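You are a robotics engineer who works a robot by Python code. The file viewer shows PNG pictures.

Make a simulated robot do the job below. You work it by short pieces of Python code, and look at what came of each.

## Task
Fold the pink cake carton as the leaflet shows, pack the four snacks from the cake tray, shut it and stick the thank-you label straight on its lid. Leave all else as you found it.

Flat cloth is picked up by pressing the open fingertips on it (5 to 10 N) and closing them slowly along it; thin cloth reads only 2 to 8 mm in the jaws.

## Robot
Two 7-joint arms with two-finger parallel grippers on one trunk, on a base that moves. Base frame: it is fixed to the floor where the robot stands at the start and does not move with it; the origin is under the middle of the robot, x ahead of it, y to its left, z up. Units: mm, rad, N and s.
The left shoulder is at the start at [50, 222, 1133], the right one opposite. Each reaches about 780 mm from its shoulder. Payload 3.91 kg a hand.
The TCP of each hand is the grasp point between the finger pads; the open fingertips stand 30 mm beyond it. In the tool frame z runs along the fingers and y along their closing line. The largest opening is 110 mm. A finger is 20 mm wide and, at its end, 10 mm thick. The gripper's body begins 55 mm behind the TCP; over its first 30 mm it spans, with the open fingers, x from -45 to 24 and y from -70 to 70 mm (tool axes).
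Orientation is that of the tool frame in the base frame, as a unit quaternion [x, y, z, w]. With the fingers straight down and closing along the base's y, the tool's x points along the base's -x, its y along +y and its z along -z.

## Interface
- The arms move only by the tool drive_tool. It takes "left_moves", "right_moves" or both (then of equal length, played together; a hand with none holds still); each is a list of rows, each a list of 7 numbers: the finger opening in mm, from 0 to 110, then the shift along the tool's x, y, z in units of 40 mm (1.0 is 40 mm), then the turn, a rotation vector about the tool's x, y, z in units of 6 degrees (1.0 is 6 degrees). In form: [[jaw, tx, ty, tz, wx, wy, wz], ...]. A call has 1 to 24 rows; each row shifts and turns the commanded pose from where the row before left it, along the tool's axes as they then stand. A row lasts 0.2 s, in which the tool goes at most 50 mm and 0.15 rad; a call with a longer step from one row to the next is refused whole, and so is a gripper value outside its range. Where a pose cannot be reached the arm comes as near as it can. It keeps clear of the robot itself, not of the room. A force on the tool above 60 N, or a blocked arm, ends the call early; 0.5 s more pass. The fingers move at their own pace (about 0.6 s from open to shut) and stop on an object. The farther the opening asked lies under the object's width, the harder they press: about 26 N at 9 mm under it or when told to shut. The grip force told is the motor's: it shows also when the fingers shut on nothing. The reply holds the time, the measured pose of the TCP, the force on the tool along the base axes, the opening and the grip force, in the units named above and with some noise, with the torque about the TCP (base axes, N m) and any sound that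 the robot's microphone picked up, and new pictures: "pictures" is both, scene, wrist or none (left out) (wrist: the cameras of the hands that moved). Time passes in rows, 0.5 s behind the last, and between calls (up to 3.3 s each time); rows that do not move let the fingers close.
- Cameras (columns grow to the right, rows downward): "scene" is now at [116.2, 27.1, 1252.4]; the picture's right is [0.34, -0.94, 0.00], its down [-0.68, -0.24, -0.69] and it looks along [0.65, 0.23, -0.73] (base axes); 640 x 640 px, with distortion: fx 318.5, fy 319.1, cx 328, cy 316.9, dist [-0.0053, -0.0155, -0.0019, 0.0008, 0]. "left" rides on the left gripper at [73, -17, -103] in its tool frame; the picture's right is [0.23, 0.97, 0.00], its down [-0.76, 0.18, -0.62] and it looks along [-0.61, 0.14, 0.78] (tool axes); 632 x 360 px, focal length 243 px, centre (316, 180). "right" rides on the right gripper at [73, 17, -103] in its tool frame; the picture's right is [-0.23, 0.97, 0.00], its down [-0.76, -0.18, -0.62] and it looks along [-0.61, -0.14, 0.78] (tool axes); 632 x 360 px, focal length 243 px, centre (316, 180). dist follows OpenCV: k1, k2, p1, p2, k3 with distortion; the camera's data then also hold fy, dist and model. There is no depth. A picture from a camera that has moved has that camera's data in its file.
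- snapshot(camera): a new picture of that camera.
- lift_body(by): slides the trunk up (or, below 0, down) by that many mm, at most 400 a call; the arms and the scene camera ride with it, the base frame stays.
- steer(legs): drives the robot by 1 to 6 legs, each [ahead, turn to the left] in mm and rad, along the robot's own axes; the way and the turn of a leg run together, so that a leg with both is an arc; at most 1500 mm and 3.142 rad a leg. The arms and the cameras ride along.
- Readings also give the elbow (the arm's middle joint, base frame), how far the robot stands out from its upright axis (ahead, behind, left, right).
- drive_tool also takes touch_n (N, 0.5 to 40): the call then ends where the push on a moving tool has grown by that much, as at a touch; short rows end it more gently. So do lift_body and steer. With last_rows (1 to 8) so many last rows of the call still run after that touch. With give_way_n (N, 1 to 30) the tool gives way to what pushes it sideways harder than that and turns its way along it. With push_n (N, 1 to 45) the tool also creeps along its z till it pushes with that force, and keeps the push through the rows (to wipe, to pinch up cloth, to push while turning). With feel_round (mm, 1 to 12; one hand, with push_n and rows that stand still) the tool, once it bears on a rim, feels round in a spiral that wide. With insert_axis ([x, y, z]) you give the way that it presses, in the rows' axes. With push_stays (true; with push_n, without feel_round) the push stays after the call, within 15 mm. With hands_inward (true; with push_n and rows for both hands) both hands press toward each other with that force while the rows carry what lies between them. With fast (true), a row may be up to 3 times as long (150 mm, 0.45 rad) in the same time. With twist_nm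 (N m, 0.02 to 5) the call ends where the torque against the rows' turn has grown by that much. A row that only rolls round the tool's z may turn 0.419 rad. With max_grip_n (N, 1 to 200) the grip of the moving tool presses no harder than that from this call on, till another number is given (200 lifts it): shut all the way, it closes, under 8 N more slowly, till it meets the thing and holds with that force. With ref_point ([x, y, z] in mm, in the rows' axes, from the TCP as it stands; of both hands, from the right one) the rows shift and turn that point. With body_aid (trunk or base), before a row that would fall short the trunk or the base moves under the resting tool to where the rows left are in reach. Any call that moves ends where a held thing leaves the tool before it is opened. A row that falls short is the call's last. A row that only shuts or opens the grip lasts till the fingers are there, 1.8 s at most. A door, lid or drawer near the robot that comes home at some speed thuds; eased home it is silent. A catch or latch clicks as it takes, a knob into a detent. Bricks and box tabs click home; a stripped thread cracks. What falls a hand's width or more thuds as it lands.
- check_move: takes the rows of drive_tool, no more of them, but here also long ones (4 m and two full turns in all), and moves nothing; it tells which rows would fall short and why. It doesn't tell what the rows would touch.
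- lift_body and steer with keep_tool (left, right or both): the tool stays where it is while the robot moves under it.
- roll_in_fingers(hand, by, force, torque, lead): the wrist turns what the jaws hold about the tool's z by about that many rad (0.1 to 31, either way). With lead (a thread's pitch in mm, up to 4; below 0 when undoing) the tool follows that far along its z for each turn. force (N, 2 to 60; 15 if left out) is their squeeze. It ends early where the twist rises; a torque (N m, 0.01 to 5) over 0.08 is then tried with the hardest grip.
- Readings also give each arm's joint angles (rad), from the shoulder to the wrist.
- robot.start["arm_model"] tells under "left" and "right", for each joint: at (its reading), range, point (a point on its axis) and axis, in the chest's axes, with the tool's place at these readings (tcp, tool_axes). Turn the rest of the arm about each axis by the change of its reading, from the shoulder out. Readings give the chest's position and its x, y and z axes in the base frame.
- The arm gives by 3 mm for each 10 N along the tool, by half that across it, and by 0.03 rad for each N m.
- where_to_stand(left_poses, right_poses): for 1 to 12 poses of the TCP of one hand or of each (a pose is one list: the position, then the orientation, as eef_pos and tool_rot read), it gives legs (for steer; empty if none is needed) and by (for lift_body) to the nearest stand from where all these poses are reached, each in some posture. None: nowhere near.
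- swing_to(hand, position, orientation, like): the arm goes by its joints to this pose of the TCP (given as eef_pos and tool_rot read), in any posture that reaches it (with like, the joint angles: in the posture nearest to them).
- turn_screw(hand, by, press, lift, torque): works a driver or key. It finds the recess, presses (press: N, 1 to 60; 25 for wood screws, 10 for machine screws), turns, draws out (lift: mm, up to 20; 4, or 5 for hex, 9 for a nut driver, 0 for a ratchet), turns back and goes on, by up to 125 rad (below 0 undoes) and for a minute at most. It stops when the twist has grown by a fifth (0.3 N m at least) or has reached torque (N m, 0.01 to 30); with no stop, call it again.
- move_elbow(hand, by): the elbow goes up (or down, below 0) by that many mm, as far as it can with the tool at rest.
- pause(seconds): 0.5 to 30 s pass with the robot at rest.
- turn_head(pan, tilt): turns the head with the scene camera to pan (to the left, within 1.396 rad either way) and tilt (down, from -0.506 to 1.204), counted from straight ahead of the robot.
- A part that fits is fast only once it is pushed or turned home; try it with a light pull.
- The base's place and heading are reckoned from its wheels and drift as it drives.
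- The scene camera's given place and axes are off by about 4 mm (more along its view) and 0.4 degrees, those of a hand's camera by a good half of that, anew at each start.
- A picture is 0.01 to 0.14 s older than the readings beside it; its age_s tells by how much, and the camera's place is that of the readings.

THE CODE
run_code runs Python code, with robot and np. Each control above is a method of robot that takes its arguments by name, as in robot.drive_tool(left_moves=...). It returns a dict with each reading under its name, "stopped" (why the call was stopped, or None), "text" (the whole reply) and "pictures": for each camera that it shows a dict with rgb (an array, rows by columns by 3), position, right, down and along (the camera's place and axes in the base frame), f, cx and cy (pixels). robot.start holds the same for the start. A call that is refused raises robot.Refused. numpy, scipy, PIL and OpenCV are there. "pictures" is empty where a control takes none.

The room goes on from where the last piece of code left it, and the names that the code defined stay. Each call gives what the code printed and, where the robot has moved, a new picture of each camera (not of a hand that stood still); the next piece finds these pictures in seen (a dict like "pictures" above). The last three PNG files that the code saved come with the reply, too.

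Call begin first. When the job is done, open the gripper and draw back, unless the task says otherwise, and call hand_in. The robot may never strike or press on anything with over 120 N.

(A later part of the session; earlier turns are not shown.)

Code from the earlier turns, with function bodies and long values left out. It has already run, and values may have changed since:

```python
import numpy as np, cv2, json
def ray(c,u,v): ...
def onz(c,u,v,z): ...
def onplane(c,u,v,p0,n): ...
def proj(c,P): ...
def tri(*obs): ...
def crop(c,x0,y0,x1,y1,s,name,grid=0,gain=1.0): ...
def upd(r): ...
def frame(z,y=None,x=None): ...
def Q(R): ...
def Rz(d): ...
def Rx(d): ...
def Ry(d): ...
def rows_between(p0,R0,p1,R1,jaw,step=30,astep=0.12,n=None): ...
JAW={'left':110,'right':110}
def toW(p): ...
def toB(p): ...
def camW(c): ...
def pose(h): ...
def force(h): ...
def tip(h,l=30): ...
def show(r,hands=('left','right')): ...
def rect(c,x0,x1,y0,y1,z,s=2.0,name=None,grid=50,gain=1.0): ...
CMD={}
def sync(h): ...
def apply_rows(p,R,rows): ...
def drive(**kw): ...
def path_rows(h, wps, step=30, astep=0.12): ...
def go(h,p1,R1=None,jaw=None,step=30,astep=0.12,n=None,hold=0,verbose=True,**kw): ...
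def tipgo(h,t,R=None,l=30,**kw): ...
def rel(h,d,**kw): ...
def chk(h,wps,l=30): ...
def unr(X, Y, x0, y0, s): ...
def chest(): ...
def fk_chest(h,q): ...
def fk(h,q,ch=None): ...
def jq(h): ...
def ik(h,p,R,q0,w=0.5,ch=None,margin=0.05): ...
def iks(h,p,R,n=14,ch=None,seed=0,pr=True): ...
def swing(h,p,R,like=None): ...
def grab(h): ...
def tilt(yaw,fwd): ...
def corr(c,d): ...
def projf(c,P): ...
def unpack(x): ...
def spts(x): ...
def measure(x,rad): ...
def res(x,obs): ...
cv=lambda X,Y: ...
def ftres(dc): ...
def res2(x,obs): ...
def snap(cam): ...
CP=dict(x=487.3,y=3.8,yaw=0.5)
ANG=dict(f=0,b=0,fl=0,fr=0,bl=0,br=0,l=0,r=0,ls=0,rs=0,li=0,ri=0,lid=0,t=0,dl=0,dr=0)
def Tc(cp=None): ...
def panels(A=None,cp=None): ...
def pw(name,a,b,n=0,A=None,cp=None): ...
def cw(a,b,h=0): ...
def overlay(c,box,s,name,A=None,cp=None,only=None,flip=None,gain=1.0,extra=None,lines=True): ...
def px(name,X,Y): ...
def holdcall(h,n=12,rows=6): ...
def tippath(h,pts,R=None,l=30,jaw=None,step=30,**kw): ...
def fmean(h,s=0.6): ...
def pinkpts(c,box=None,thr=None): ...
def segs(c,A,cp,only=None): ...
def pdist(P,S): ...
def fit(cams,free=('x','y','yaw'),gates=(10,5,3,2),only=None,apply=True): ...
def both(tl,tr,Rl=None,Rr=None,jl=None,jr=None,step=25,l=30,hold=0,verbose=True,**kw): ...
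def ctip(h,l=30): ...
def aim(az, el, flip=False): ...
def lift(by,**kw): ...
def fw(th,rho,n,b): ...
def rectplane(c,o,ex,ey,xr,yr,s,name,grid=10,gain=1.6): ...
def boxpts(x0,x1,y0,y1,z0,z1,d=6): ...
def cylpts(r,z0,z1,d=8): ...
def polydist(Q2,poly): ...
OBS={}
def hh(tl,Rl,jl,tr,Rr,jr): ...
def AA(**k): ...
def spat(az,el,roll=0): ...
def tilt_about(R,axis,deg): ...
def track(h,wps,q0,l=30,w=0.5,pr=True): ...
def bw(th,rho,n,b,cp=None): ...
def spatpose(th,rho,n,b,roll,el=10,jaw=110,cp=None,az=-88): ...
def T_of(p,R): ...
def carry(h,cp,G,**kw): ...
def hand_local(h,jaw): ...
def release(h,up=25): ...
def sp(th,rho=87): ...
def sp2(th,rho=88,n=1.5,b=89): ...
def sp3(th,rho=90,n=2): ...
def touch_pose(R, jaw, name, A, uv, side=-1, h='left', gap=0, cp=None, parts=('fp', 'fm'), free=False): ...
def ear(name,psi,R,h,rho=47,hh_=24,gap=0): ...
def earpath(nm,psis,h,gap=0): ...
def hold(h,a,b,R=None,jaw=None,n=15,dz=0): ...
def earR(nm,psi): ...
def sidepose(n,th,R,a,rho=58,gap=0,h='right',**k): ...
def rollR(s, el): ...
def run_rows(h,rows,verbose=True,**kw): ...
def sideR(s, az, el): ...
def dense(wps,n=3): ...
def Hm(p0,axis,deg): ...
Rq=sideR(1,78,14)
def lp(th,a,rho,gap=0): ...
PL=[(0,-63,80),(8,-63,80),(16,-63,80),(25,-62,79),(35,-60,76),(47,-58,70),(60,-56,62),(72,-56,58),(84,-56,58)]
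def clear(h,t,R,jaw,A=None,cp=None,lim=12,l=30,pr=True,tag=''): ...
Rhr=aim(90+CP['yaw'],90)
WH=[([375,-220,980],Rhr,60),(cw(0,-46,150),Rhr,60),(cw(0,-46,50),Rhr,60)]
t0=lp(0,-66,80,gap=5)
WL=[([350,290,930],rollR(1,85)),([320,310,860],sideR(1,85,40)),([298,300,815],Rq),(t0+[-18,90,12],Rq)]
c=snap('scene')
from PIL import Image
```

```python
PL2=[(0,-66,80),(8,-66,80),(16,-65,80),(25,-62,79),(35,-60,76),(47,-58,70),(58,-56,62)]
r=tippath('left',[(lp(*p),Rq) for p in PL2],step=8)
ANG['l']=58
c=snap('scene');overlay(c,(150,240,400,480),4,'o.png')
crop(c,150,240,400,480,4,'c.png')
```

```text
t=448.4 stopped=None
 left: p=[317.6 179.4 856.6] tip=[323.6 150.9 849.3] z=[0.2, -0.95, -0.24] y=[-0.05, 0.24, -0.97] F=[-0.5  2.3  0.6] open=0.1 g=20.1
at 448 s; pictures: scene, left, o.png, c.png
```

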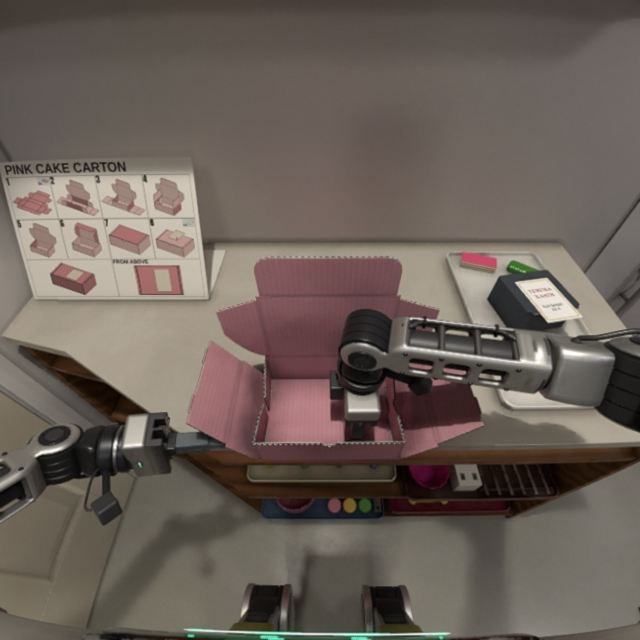

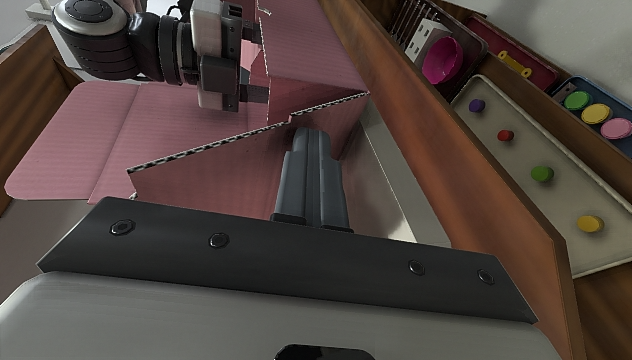

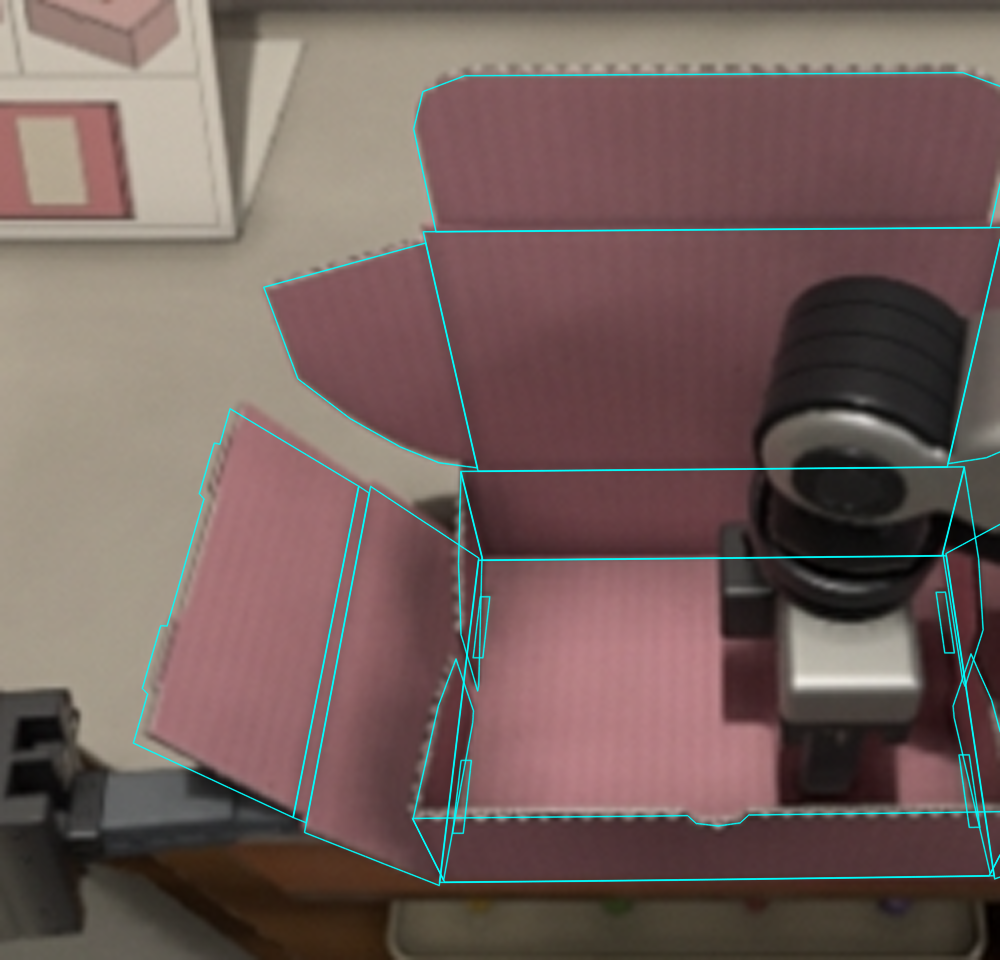

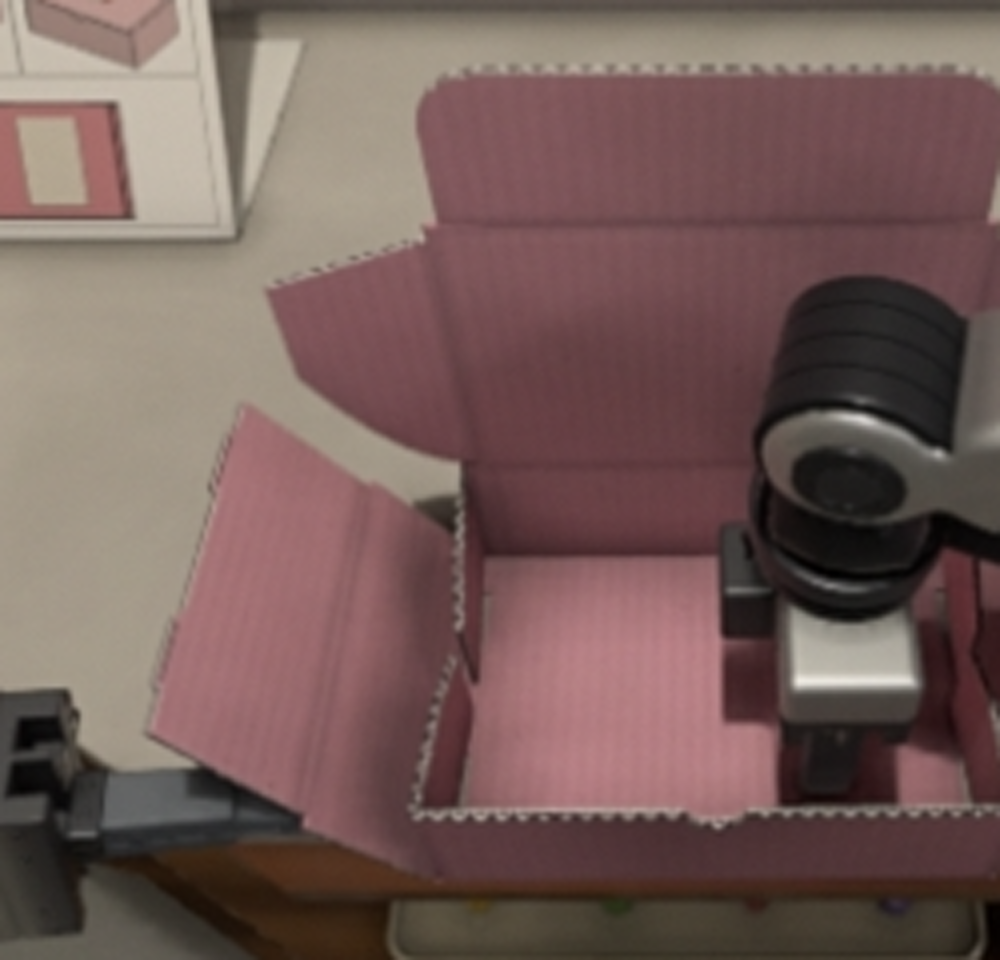

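```python
for p in [(66,-56,60),(74,-56,58),(84,-56,58)]:
    r=tippath('left',[(lp(*p),Rq)],step=5)
    if abs(force('left')[1])>7: break
ANG['l']=p[0]
c=snap('scene');overlay(c,(150,240,400,480),4,'o.png')
```

```text
t=449.2 stopped=None
 left: p=[317.  169.8 860. ] tip=[323.  141.3 852.7] z=[0.2, -0.95, -0.24] y=[-0.05, 0.24, -0.97] F=[ 1.5  1.5 -1.1] open=0.1 g=20.8
t=450.1 stopped=None
 left: p=[317.3 160.  860.6] tip=[323.3 131.5 853.3] z=[0.2, -0.95, -0.24] y=[-0.05, 0.24, -0.97] F=[-1.4  2.7  0.8] open=0.1 g=20.6
t=451.0 stopped=None
 left: p=[319.4 148.6 864. ] tip=[325.5 120.2 856.7] z=[0.2, -0.95, -0.24] y=[-0.05, 0.24, -0.97] F=[-0.1  0.6 -2.2] open=0.1 g=20.7
at 451 s; pictures: scene, left, o.png
```

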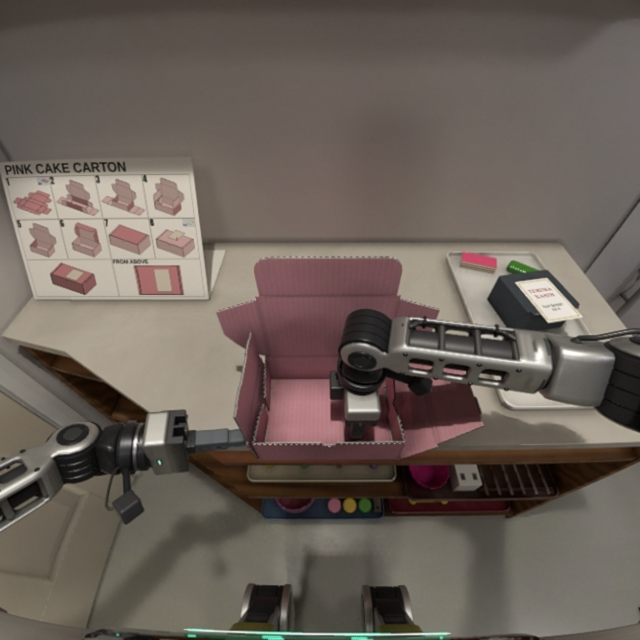

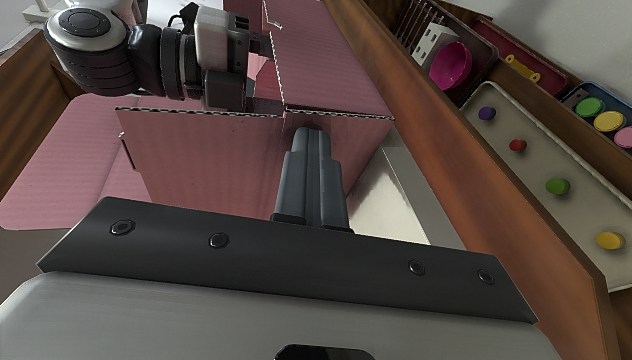

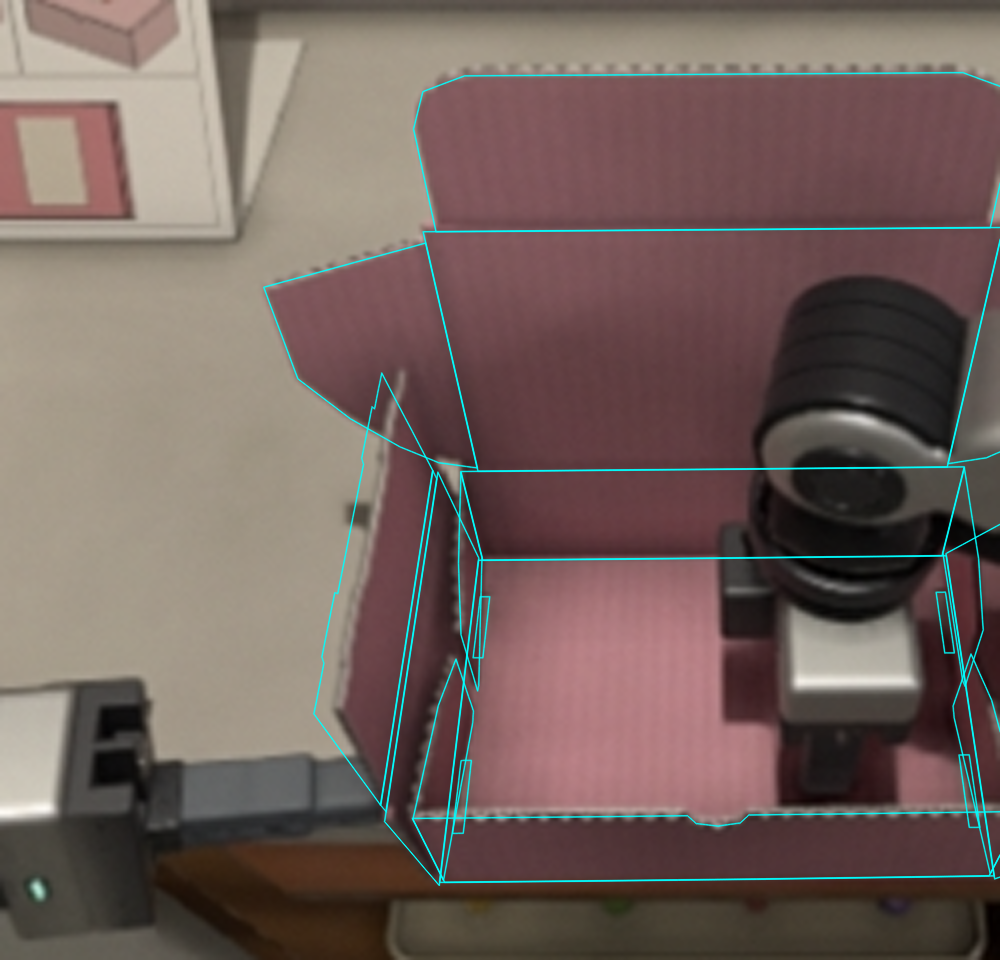

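```python
r=tippath('left',[(lp(*p),Rq) for p in [(72,-56,58),(60,-56,62),(48,-58,68)]]+[(np.array([318,215,842.]),Rq),(np.array([318,265,860.]),Rq)],step=12)
ANG['l']=54
c=snap('scene');fit([c],free=('x','y','yaw','l','f','b'));print(CP,ANG)
overlay(c,(150,240,500,480),3,'o.png')
def rollstate(s,th,phi,rr,J,el=None,Lb=114.5,gap=0,a=0):
    # returns tip, R, jaw, angles ; upper finger on the inner panel at rr from the second crease
    psi=(phi-th)/2; u=lambda d:np.array([np.cos(np.radians(d)),np.sin(np.radians(d))])
    S=np.array([111.5,1.3])+73.5*u(th)+6.5*u(th+psi); P=S+rr*u(phi)+(1.35+gap)*u(phi-90)
    if el is None: el=np.degrees(np.arcsin(min(1,(Lb-P[0])/J)))
    if J is None: J=(Lb-P[0])/np.sin(np.radians(el))
    cc=u(90+el); U=P-10*cc if phi<90+el else P
    M=U-J/2*cc; L=U-J*cc; n='l' if s>0 else 'r'
    return cw(a,s*M[0],M[1]),Rz(CP['yaw'])@rollR(s,el),float(J),{n:th,n+'s':psi,n+'i':psi},el,U,L
RS=[(54,54,38,72,25,114.5,20),(54,54,38,72,25),(65,65,42,72,25),(78,78,46,72,25),(90,92,48,72,25),(90,110,47,72,25),(90,130,44,72),(90,145,45,72),(90,160,48,72),(90,172,52,72),(90,184,57,72),(90,196,58,None,72),(90,208,57,None,84),(90,220,57,None,90),(90,232,58,None,90),(90,244,58,None,90),(90,256,57,None,90),(90,266,56,None,90)]
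for st in RS:
    t,R,J,A,el,U,L=rollstate(1,*st)
    print(st[:2],t.round(0),round(el),round(J),U.round(0),L.round(0),end=' | ');clear('left',t,R,J,A=AA(**A),lim=8)
```

```text
t=454.6 stopped=None
 left: p=[311.9 293.4 866.5] tip=[318.1 264.9 859.2] z=[0.2, -0.95, -0.24] y=[-0.05, 0.24, -0.97] F=[-0.2  0.8 -0.3] open=0.1 g=20.7
{'x': 382.9, 'y': -1.2, 'yaw': 0.8, 'l': 51.6, 'f': 90.2, 'b': 88.2} n [963] of [2488] med 0.36
{'x': 382.88070993109886, 'y': -1.2345577858708423, 'yaw': 0.8313717047063889} {'f': 90.17114894962394, 'b': 88.23545790491266, 'fl': 94, 'fr': 95, 'bl': 95, 'br': 90, 'l': 51.61178273050255, 'r': 50.374514615855894, 'ls': 0, 'rs': 0, 'li': 0, 'ri': 0, 'lid': 0, 't': 0, 'dl': 0, 'dr': 0}
(54, 54) [380. 216. 843.] 25 72 [202.  75.] [233.  10.] |  fp-table:1
(54, 54) [380. 200. 854.] 25 72 [186.  87.] [217.  22.] |  fm-li:0
(65, 65) [380. 182. 870.] 25 72 [169. 102.] [199.  37.] |  fm-li:0
(78, 78) [381. 157. 883.] 25 72 [143. 115.] [174.  50.] |  fm-li:0
(90, 92) [381. 129. 888.] 25 72 [115. 120.] [146.  55.] |  fm-li:0
(90, 110) [381. 114. 884.] 25 72 [100. 117.] [130.  52.] |  fm-li:0
(90, 130) [381.  97. 883.] 27 72 [ 82. 115.] [114.  51.] |  fp-l:2 fm-li:0
(90, 145) [382.  92. 878.] 36 72 [ 72. 107.] [114.  49.] |  fp-l:2 fm-li:0
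(90, 160) [382.  88. 873.] 46 72 [63. 98.] [115.  47.] |  fp-l:2 fm-li:0
(90, 172) [382.  84. 867.] 54 72 [56. 88.] [115.  46.] |  fp-l:2 fm-li:0
(90, 184) [382.  81. 861.] 64 72 [50. 77.] [114.  45.] |  fp-l:2 fm-li:0
(90, 196) [382.  81. 854.] 72 68 [50. 64.] [114.  43.] |  fp-l:2 fm-li:0
(90, 208) [382.  83. 849.] 84 60 [55. 53.] [114.  46.] |  fp-l:2 fp-ls:5 fm-li:0
(90, 220) [382.  87. 842.] 90 53 [61. 42.] [114.  42.] |  fp-l:2 fp-ls:2 fp-li:8 fm-li:0
(90, 232) [382.  90. 832.] 90 46 [69. 32.] [114.  32.] |  fp-l:2 fp-ls:2 fp-li:8 fm-li:0
(90, 244) [381.  95. 825.] 90 36 [79. 25.] [114.  25.] |  fp-l:2 fp-ls:2 fm-li:0
(90, 256) [381. 101. 821.] 90 25 [90. 21.] [114.  21.] |  fp-l:2 fp-ls:2 fm-li:0
(90, 266) [381. 106. 819.] 90 15 [100.  19.] [114.  19.] |  fp-l:2 fp-ls:2 fm-fl:4 fm-bl:3 fm-ls:4 fm-li:0
at 455 s; pictures: scene, left, o.png
```

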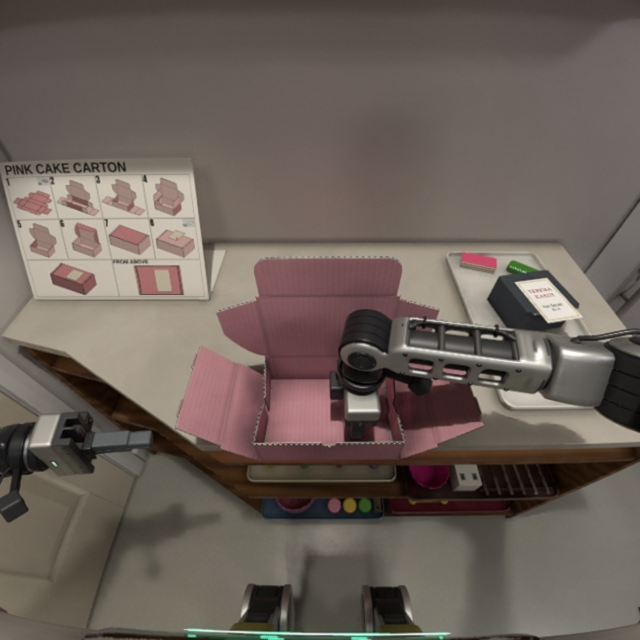

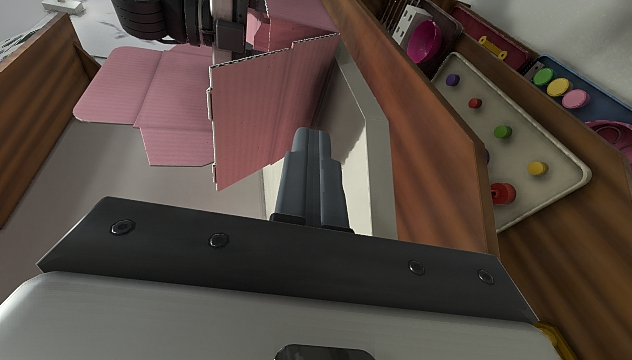

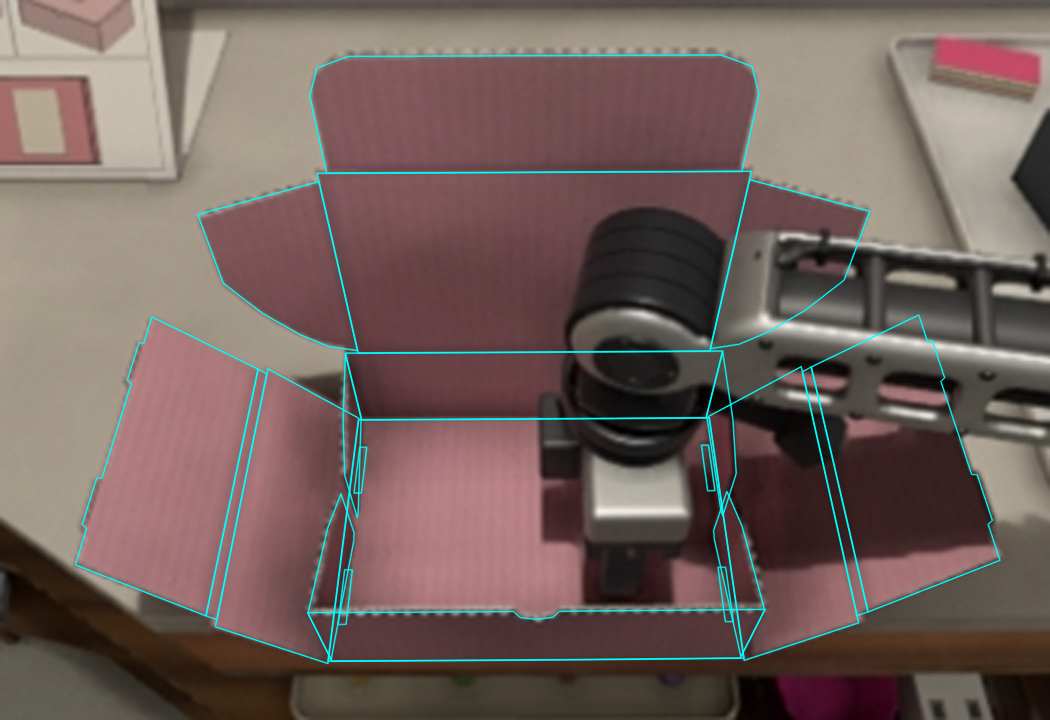

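```python
RS=[(52,52,40,50,25,114.5,22),(52,52,40,50,25),(65,65,42,50,25),(70,70,44,72,25),(80,80,46,72,25),(90,92,48,72,25),(90,110,47,72,25),(90,130,44,72),(90,145,45,72),(90,160,48,72),(90,172,52,72),(90,184,57,72),(90,196,58,None,72),(90,208,57,None,84),(90,220,57,None,90),(90,232,58,None,90),(90,244,58,None,90),(90,256,57,None,90),(90,266,56,None,90)]
W=[rollstate(1,*st) for st in RS]
pre=(W[0][0]+[0,35,5],W[0][1])
clear('left',pre[0],pre[1],50)
for w in W[:4]: clear('left',w[0],w[1],w[2],A=AA(**w[3]))
print(jq('left'))
qs=track('left',[pre]+[(w[0],w[1]) for w in W[::2]],jq('left'))
print([hh(w[0],w[1],w[2],tip('right'),CMD['right'][1],60) for w in W])
chk('left',[pre]+[(W[i][0],W[i][1]) for i in (1,5,9,13,18)])
```

```text
fm-li:0
 fm-li:0
 fm-li:0
[-0.4  1.1 -0.2  1.6  2.5 -1.2 -0.5]
[380. 252. 855.] [0.1, 0.98, -0.41, 1.43, 2.18, -1.33, -0.24] err 0.0 elbow [ 106.1  463.9 1047.2]
[380. 217. 850.] [0.1, 0.94, -0.44, 1.5, 2.13, -1.25, -0.18] err 0.0 elbow [ 107.   456.5 1037.4]
[380. 178. 880.] [0.12, 0.95, -0.46, 1.67, 2.09, -1.16, -0.03] err 0.0 elbow [ 108.9  458.6 1040.4]
[381. 153. 883.] [0.14, 0.92, -0.49, 1.72, 2.04, -1.11, 0.04] err 0.0 elbow [ 113.5  453.1 1034.4]
[381. 114. 884.] [0.18, 0.86, -0.56, 1.77, 1.95, -1.05, 0.13] err 0.0 elbow [ 123.   440.3 1021.7]
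[382.  92. 878.] [0.28, 0.85, -0.66, 1.88, 1.66, -1.03, 0.43] err 0.0 elbow [ 143.1  436.4 1023.8]
[382.  84. 867.] [0.45, 0.77, -0.79, 1.98, 1.27, -1.23, 0.82] err 0.0 elbow [ 179.3  418.2 1021.6]
[382.  81. 854.] [0.59, 0.63, -0.95, 1.98, 1.01, -1.5, 1.05] err 0.0 elbow [ 219.5  384.2 1016.9]
[382.  87. 842.] [0.71, 0.48, -1.11, 1.9, 0.86, -1.77, 1.18] err 0.0 elbow [ 255.4  342.4 1017.4]
[381.  95. 825.] [0.69, 0.5, -1.12, 1.88, 0.84, -1.72, 1.15] err 0.0 elbow [ 247.7  349.4 1014.9]
[381. 106. 819.] [0.67, 0.53, -1.12, 1.88, 0.84, -1.7, 1.13] err 0.0 elbow [ 242.5  358.  1015.9]
[205, 187, 165, 156, 136, 112, 96, 78, 67, 57, 49, 43, 47, 40, 34, 37, 42, 48, 53]
every row is in reach
at 455 s; pictures: scene
```

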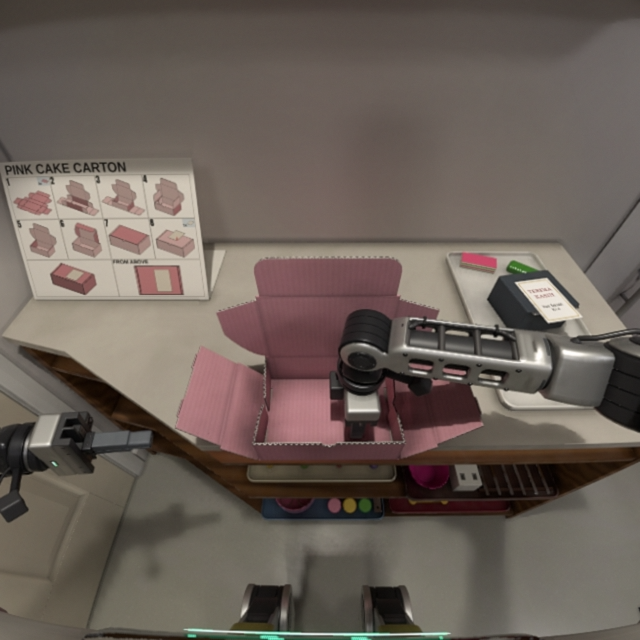

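```python
tippath('left',[(np.array([322,285,862.]),Rq,0),(pre[0]+[0,15,0],pre[1],50),(W[0][0],W[0][1],50)],step=20)
tippath('left',[(w[0],w[1],w[2]) for w in W[1:3]],step=8)
tippath('left',[(W[3][0]+[0,0,-6],W[3][1],50)],step=8)
tippath('left',[(w[0],w[1],w[2]) for w in W[3:6]],step=7)
for w in W[6:10]:
    r=tippath('left',[(w[0],w[1],w[2])],step=5)
    if np.linalg.norm(force('left'))>9: break
ANG.update(w[3]);print(w[3])
c=snap('scene');overlay(c,(170,260,420,480),4,'o.png')
cl=snap('left');overlay(cl,(100,0,532,300),2.5,'o2.png')
```

```text
t=456.9 stopped=None
 left: p=[377.7 243.7 862.2] tip=[378.1 216.6 849.4] z=[0.02, -0.9, -0.43] y=[-0.0, 0.43, -0.9] F=[ 0.2 -0.  -0.2] open=50.2 g=0.1
t=458.5 stopped=None
 left: p=[379.4 205.6 892.3] tip=[379.9 178.5 879.5] z=[0.02, -0.9, -0.43] y=[-0.0, 0.43, -0.9] F=[ 0.1 -0.1  0.4] open=50.1 g=0.1
t=459.4 stopped=None
 left: p=[380.5 201.5 881.8] tip=[380.9 174.4 869.1] z=[0.02, -0.91, -0.42] y=[-0.0, 0.42, -0.91] F=[ 0.6 -0.3  0.2] open=50.2 g=0.0
t=462.2 stopped=None
 left: p=[380.  157.1 899. ] tip=[380.5 129.9 886.3] z=[0.02, -0.91, -0.42] y=[-0.0, 0.42, -0.91] F=[-0.5  0.2  0.5] open=72.3 g=0.1
t=463.3 stopped=None
 left: p=[382.3 142.5 894.9] tip=[382.7 115.3 882.3] z=[0.01, -0.91, -0.42] y=[-0.0, 0.42, -0.91] F=[-0.9  1.9  1.1] open=72.3 g=0.1
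t=464.6 stopped=None
 left: p=[381.5 123.7 897. ] tip=[381.9  96.8 883.6] z=[0.01, -0.89, -0.45] y=[-0.01, 0.45, -0.89] F=[-0.3  2.1  0.9] open=72.3 g=0.0
t=465.4 stopped=None
 left: p=[382.5 117.7 897.4] tip=[382.8  93.4 879.9] z=[0.01, -0.81, -0.58] y=[-0.01, 0.58, -0.81] F=[0.7 2.1 1.7] open=72.3 g=0.1
t=466.1 stopped=None
 left: p=[382.  108.8 893. ] tip=[382.2  87.7 871.6] z=[0.0, -0.7, -0.71] y=[-0.01, 0.71, -0.7] F=[-1.   1.   0.8] open=72.2 g=0.1
{'l': 90, 'ls': 35.0, 'li': 35.0}
at 466 s; pictures: scene, left, o.png, o2.png
```

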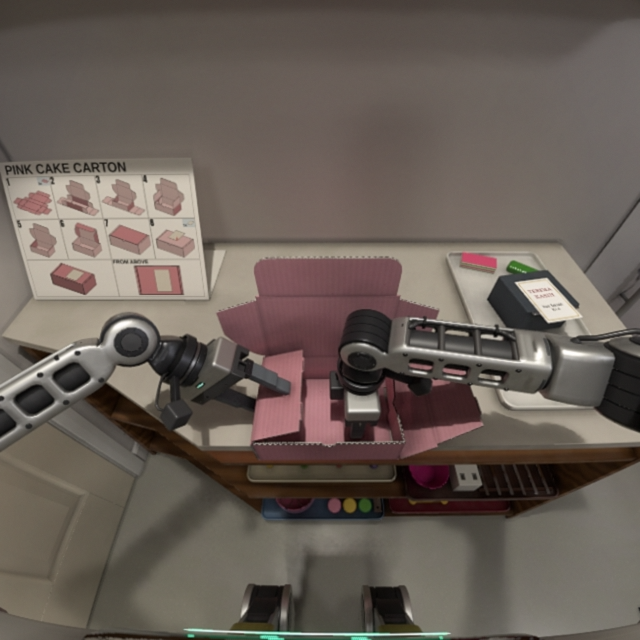

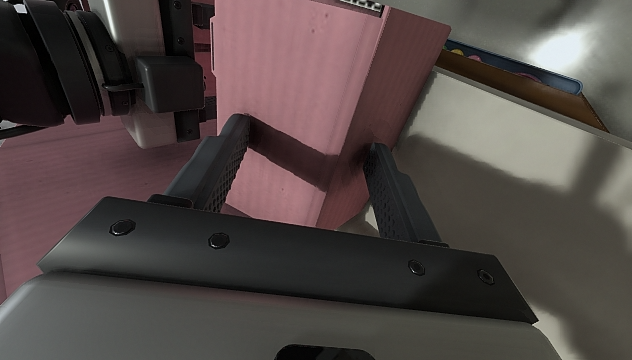

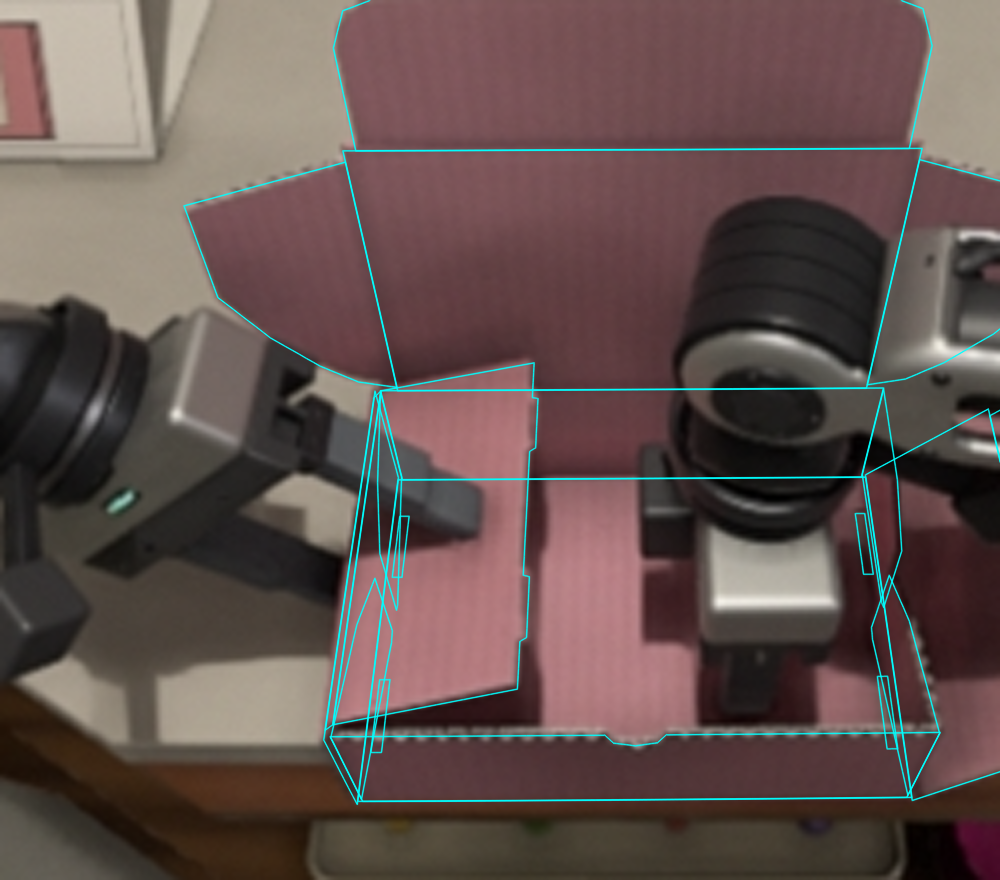

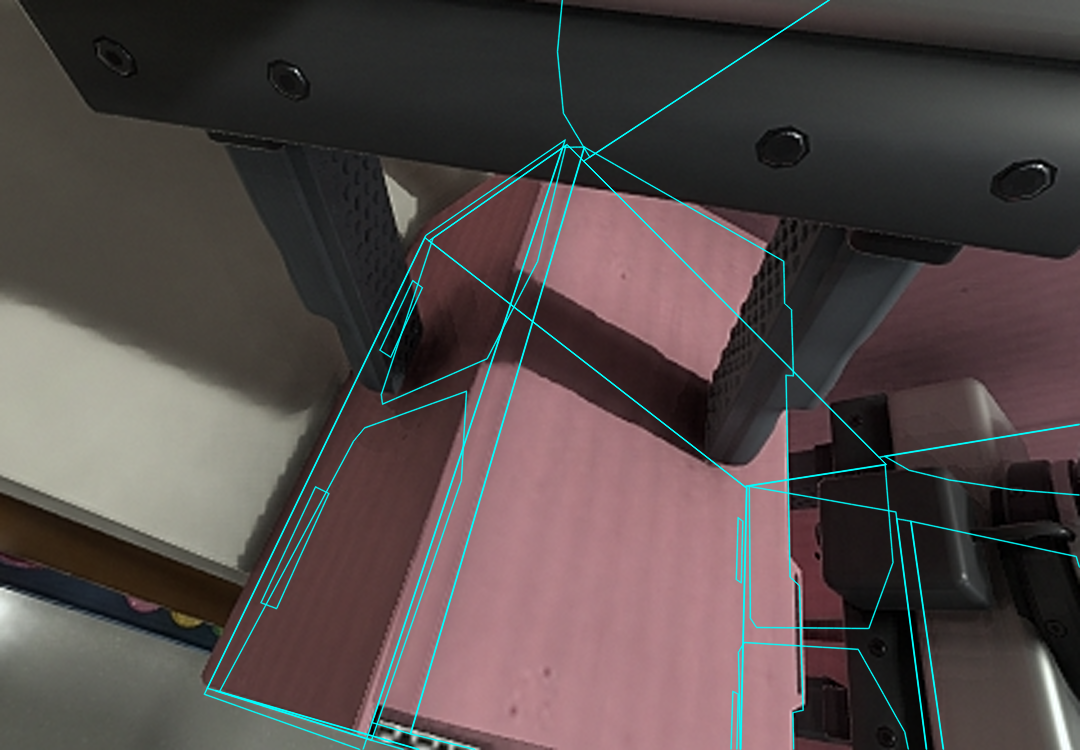

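```python
RS2=[(90,167,50,72),(90,174,53,72),(90,181,56,72),(90,188,58,72),(90,196,58,None,72),(90,202,58,None,78),(90,208,57,None,84),(90,214,57,None,88),(90,222,57,None,90)]
for st in RS2:
    w=rollstate(1,*st); J=w[2]
    if 0<abs(J-JAW['left'])<3.05: J=JAW['left']-3.1 if abs(J-JAW['left'])>1.5 else JAW['left']
    r=tippath('left',[(w[0],w[1],J)],step=5,verbose=False)
    F=force('left');print(st[1],round(J,1),tip('left'),F.round(1),r['left_opening'],r['left_grip_force'],r['stopped'],[l for l in r['text'].split('\n') if 'sound' in l or 'click' in l])
    if np.linalg.norm(F)>8: break
ANG.update(w[3]);print(w[3])
c=snap('scene');overlay(c,(170,260,420,480),4,'o.png')
cl=snap('left');overlay(cl,(100,0,532,300),2.5,'o2.png')
```

```text
167 72.0 [380.8  87.5 870.6] [-0.6  0.8  1.5] 72.2 0.1 None []
174 72.0 [380.3  82.5 866.3] [-1.   1.3  2. ] 72.4 0.5 None []
181 72.0 [380.7  82.3 861.9] [1.2 1.9 2.4] 72.4 0.4 None []
188 72.0 [382.   80.3 857.6] [-0.8  1.8  2.1] 72.4 0.2 None []
196 67.6 [380.7  80.1 852.5] [0.2 0.6 0.1] 67.6 0.1 None []
202 64.1 [382.   82.3 851.2] [0.7 0.1 1.3] 64.7 1.1 None []
208 59.9 [382.2  82.3 850.1] [-0.1 -0.5 -0.1] 60.1 1.2 None []
214 56.8 [381.6  84.  845.9] [0.2 0.6 2.7] 57.4 1.0 None []
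222 52.2 [382.2  86.8 842. ] [0.1 0.9 2.8] 52.3 0.3 None []
{'l': 90, 'ls': 66.0, 'li': 66.0}
at 472 s; pictures: scene, left, o.png, o2.png
```

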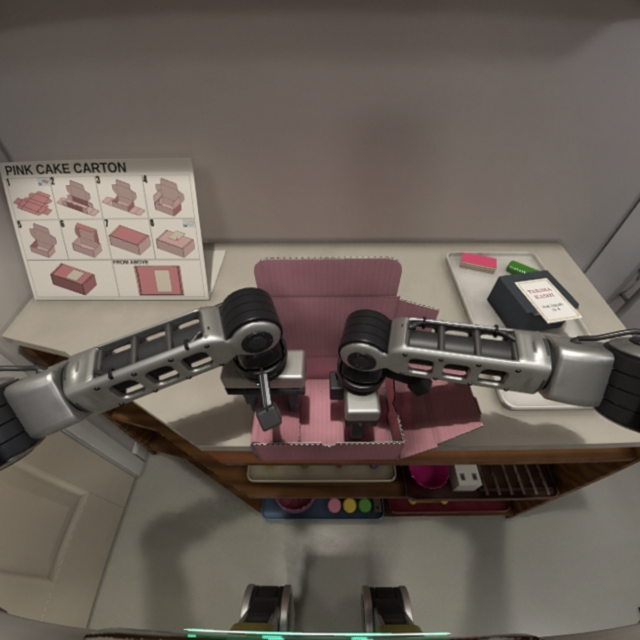

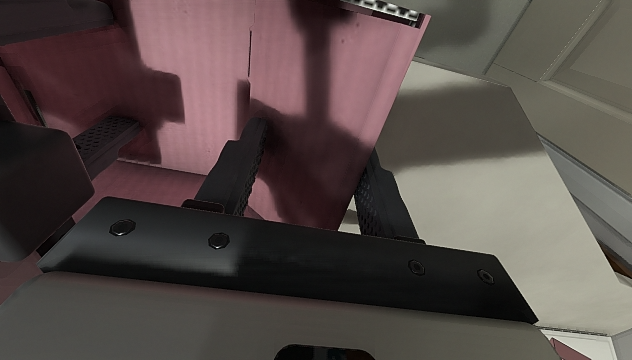

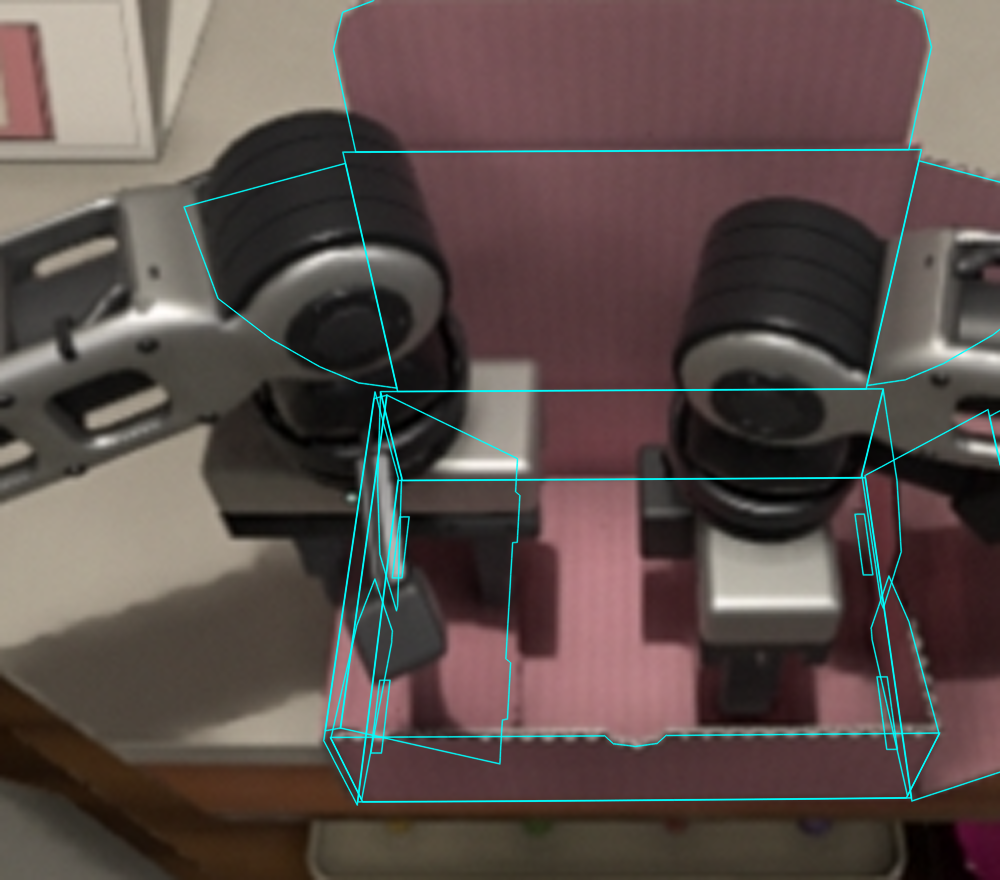

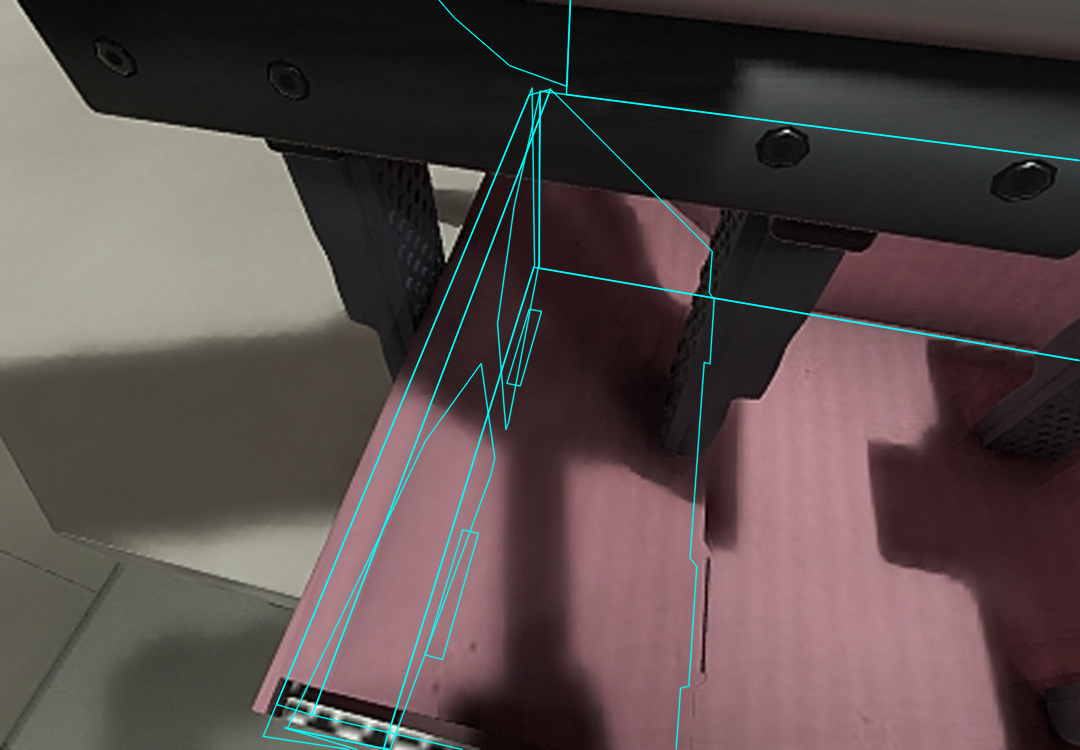

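```python
def extra(r):
    std=('time','left_','right_','trunk','robot x','stands','chest','head pan','left joints','right joints')
    return [l for l in r['text'].split('\n') if not l.startswith(std)]
RS3=[(90,228,57,None,90),(90,234,58,None,90),(90,240,58,None,90),(90,246,58,None,90),(90,251,58,None,90),(90,256,57,None,90),(90,260,57,None,90)]
for st in RS3:
    w=rollstate(1,*st); J=w[2]
    if 0<abs(J-JAW['left'])<3.05: J=JAW['left']-3.1 if abs(J-JAW['left'])>1.5 else JAW['left']
    r=tippath('left',[(w[0],w[1],J)],step=5,verbose=False)
    F=force('left');print(st[1],round(J,1),tip('left'),F.round(1),r['left_opening'],r['left_grip_force'],r['stopped'],extra(r))
    if np.linalg.norm(F)>8: break
ANG.update(w[3]);print(w[3])
c=snap('scene');overlay(c,(170,260,420,480),4,'o.png')
cl=snap('left');overlay(cl,(100,0,532,300),2.5,'o2.png')
```

```text
228 48.2 [381.7  89.4 837.1] [0.1 0.8 4.2] 48.3 1.3 None []
234 44.4 [382.3  90.4 832.5] [-0.4  0.   3.8] 44.6 2.2 None []
240 39.4 [382.1  93.3 827.7] [ 0.5 -0.   3.4] 40.1 1.1 None []
246 34.2 [381.5  96.6 824.3] [0.4 1.3 4.1] 34.9 2.0 None []
251 29.6 [378.9  98.6 823.9] [0.2 0.1 3.4] 29.7 2.5 None []
256 24.6 [380.9  98.7 821.8] [-0.1 -0.4  5.7] 27.2 5.9 None []
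260 20.7 [380.7 100.  823.4] [-0.9  0.7  7.9] 25.2 12.8 None []
{'l': 90, 'ls': 85.0, 'li': 85.0}
at 478 s; pictures: scene, left, o.png, o2.png
```

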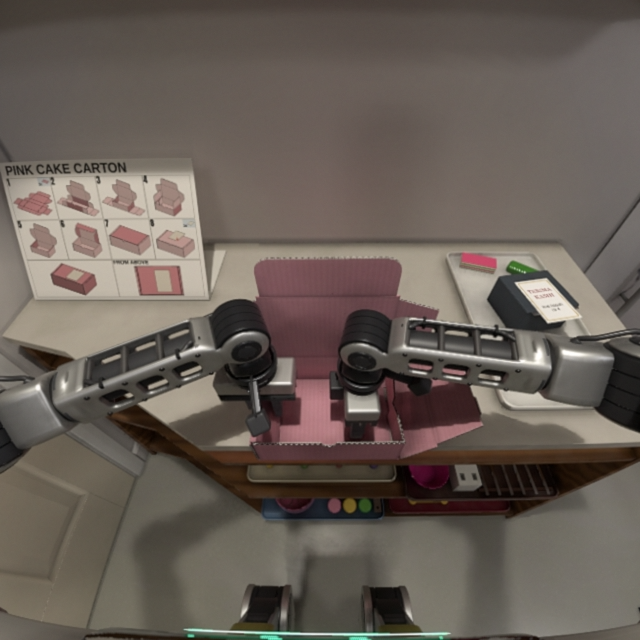

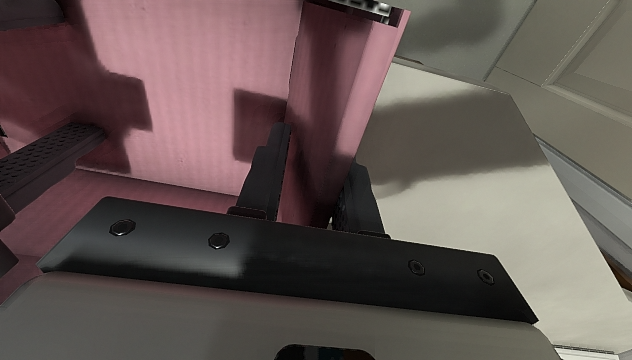

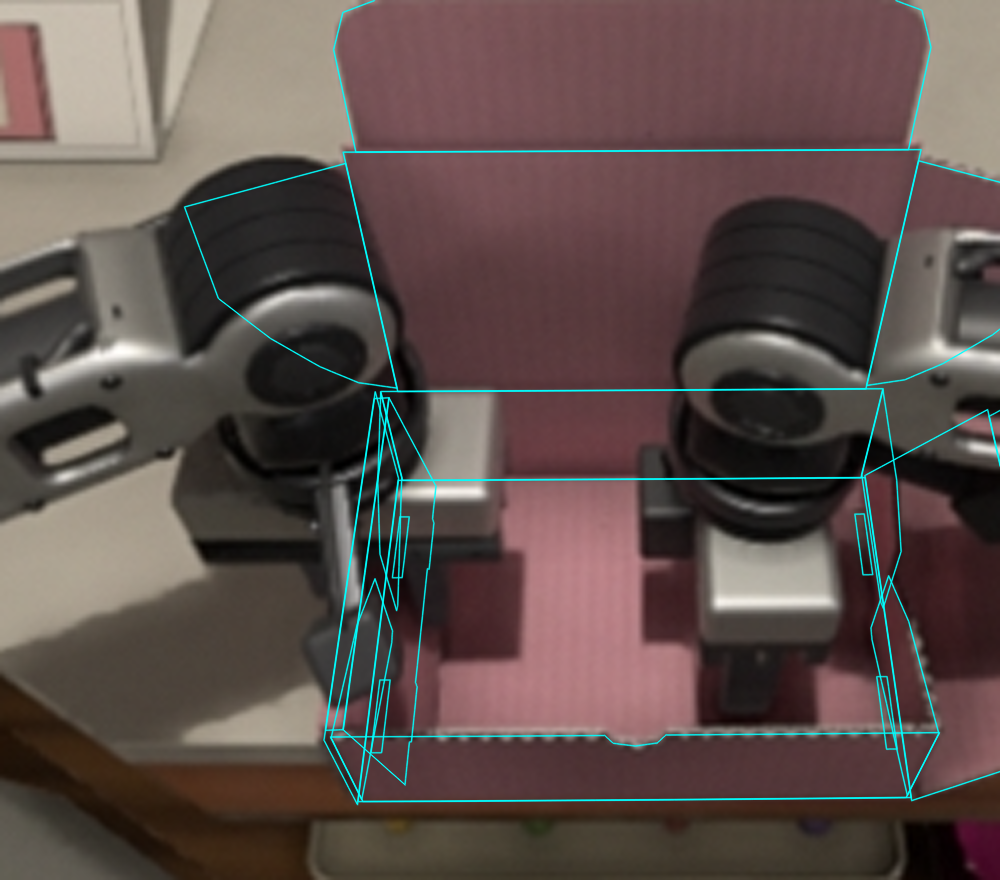

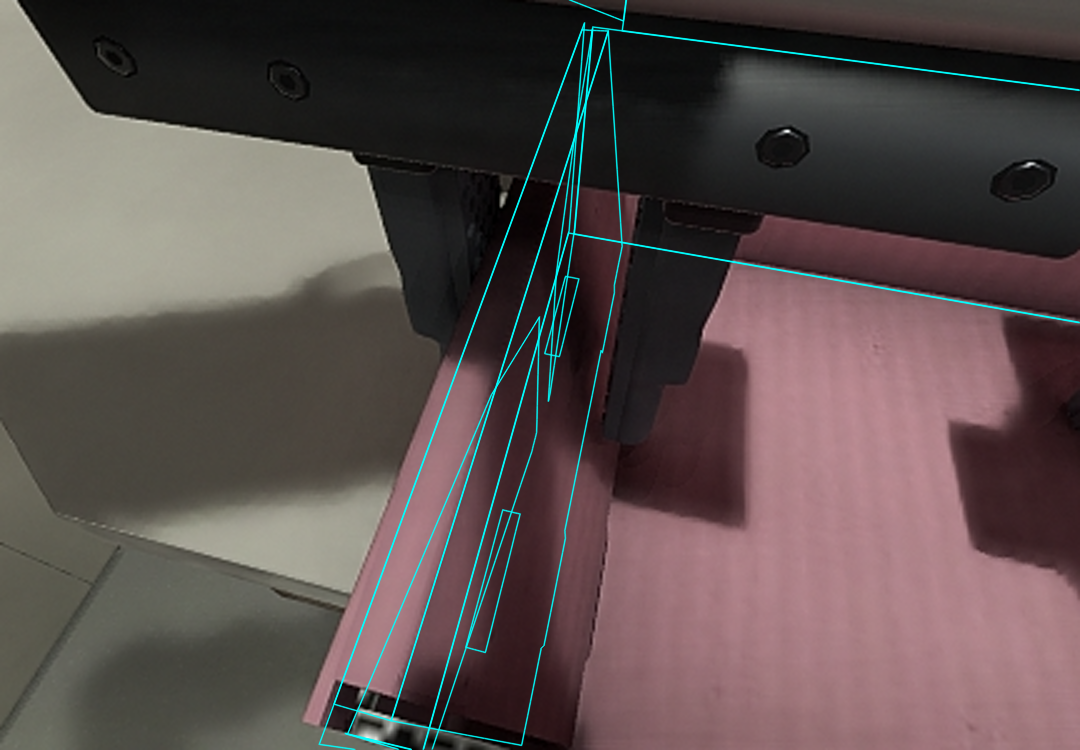

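```python
print(CMD['left'][0],pose('left')[0])
r=rel('left',[0,0,4.5],hold=3)
print(fmean('left') if False else '', force('right'))
cl=snap('left');crop(cl,230,0,430,230,5,'c.png',gain=1.8)
cr=snap('right');crop(cr,0,0,632,360,2,'c2.png',gain=1.5)
```

```text
[381.4 102.9 849.5] [380.7 100.4 853.4]
t=478.5 stopped=None
 left: p=[380.9 100.5 853.4] tip=[381.  100.1 823.4] z=[0.0, -0.01, -1.0] y=[-0.02, 1.0, -0.01] F=[-1.3 -2.6 -0.3] open=25.1 g=12.7
 [-0.8 -2.7 14.5]
at 479 s; pictures: scene, c.png, c2.png
```

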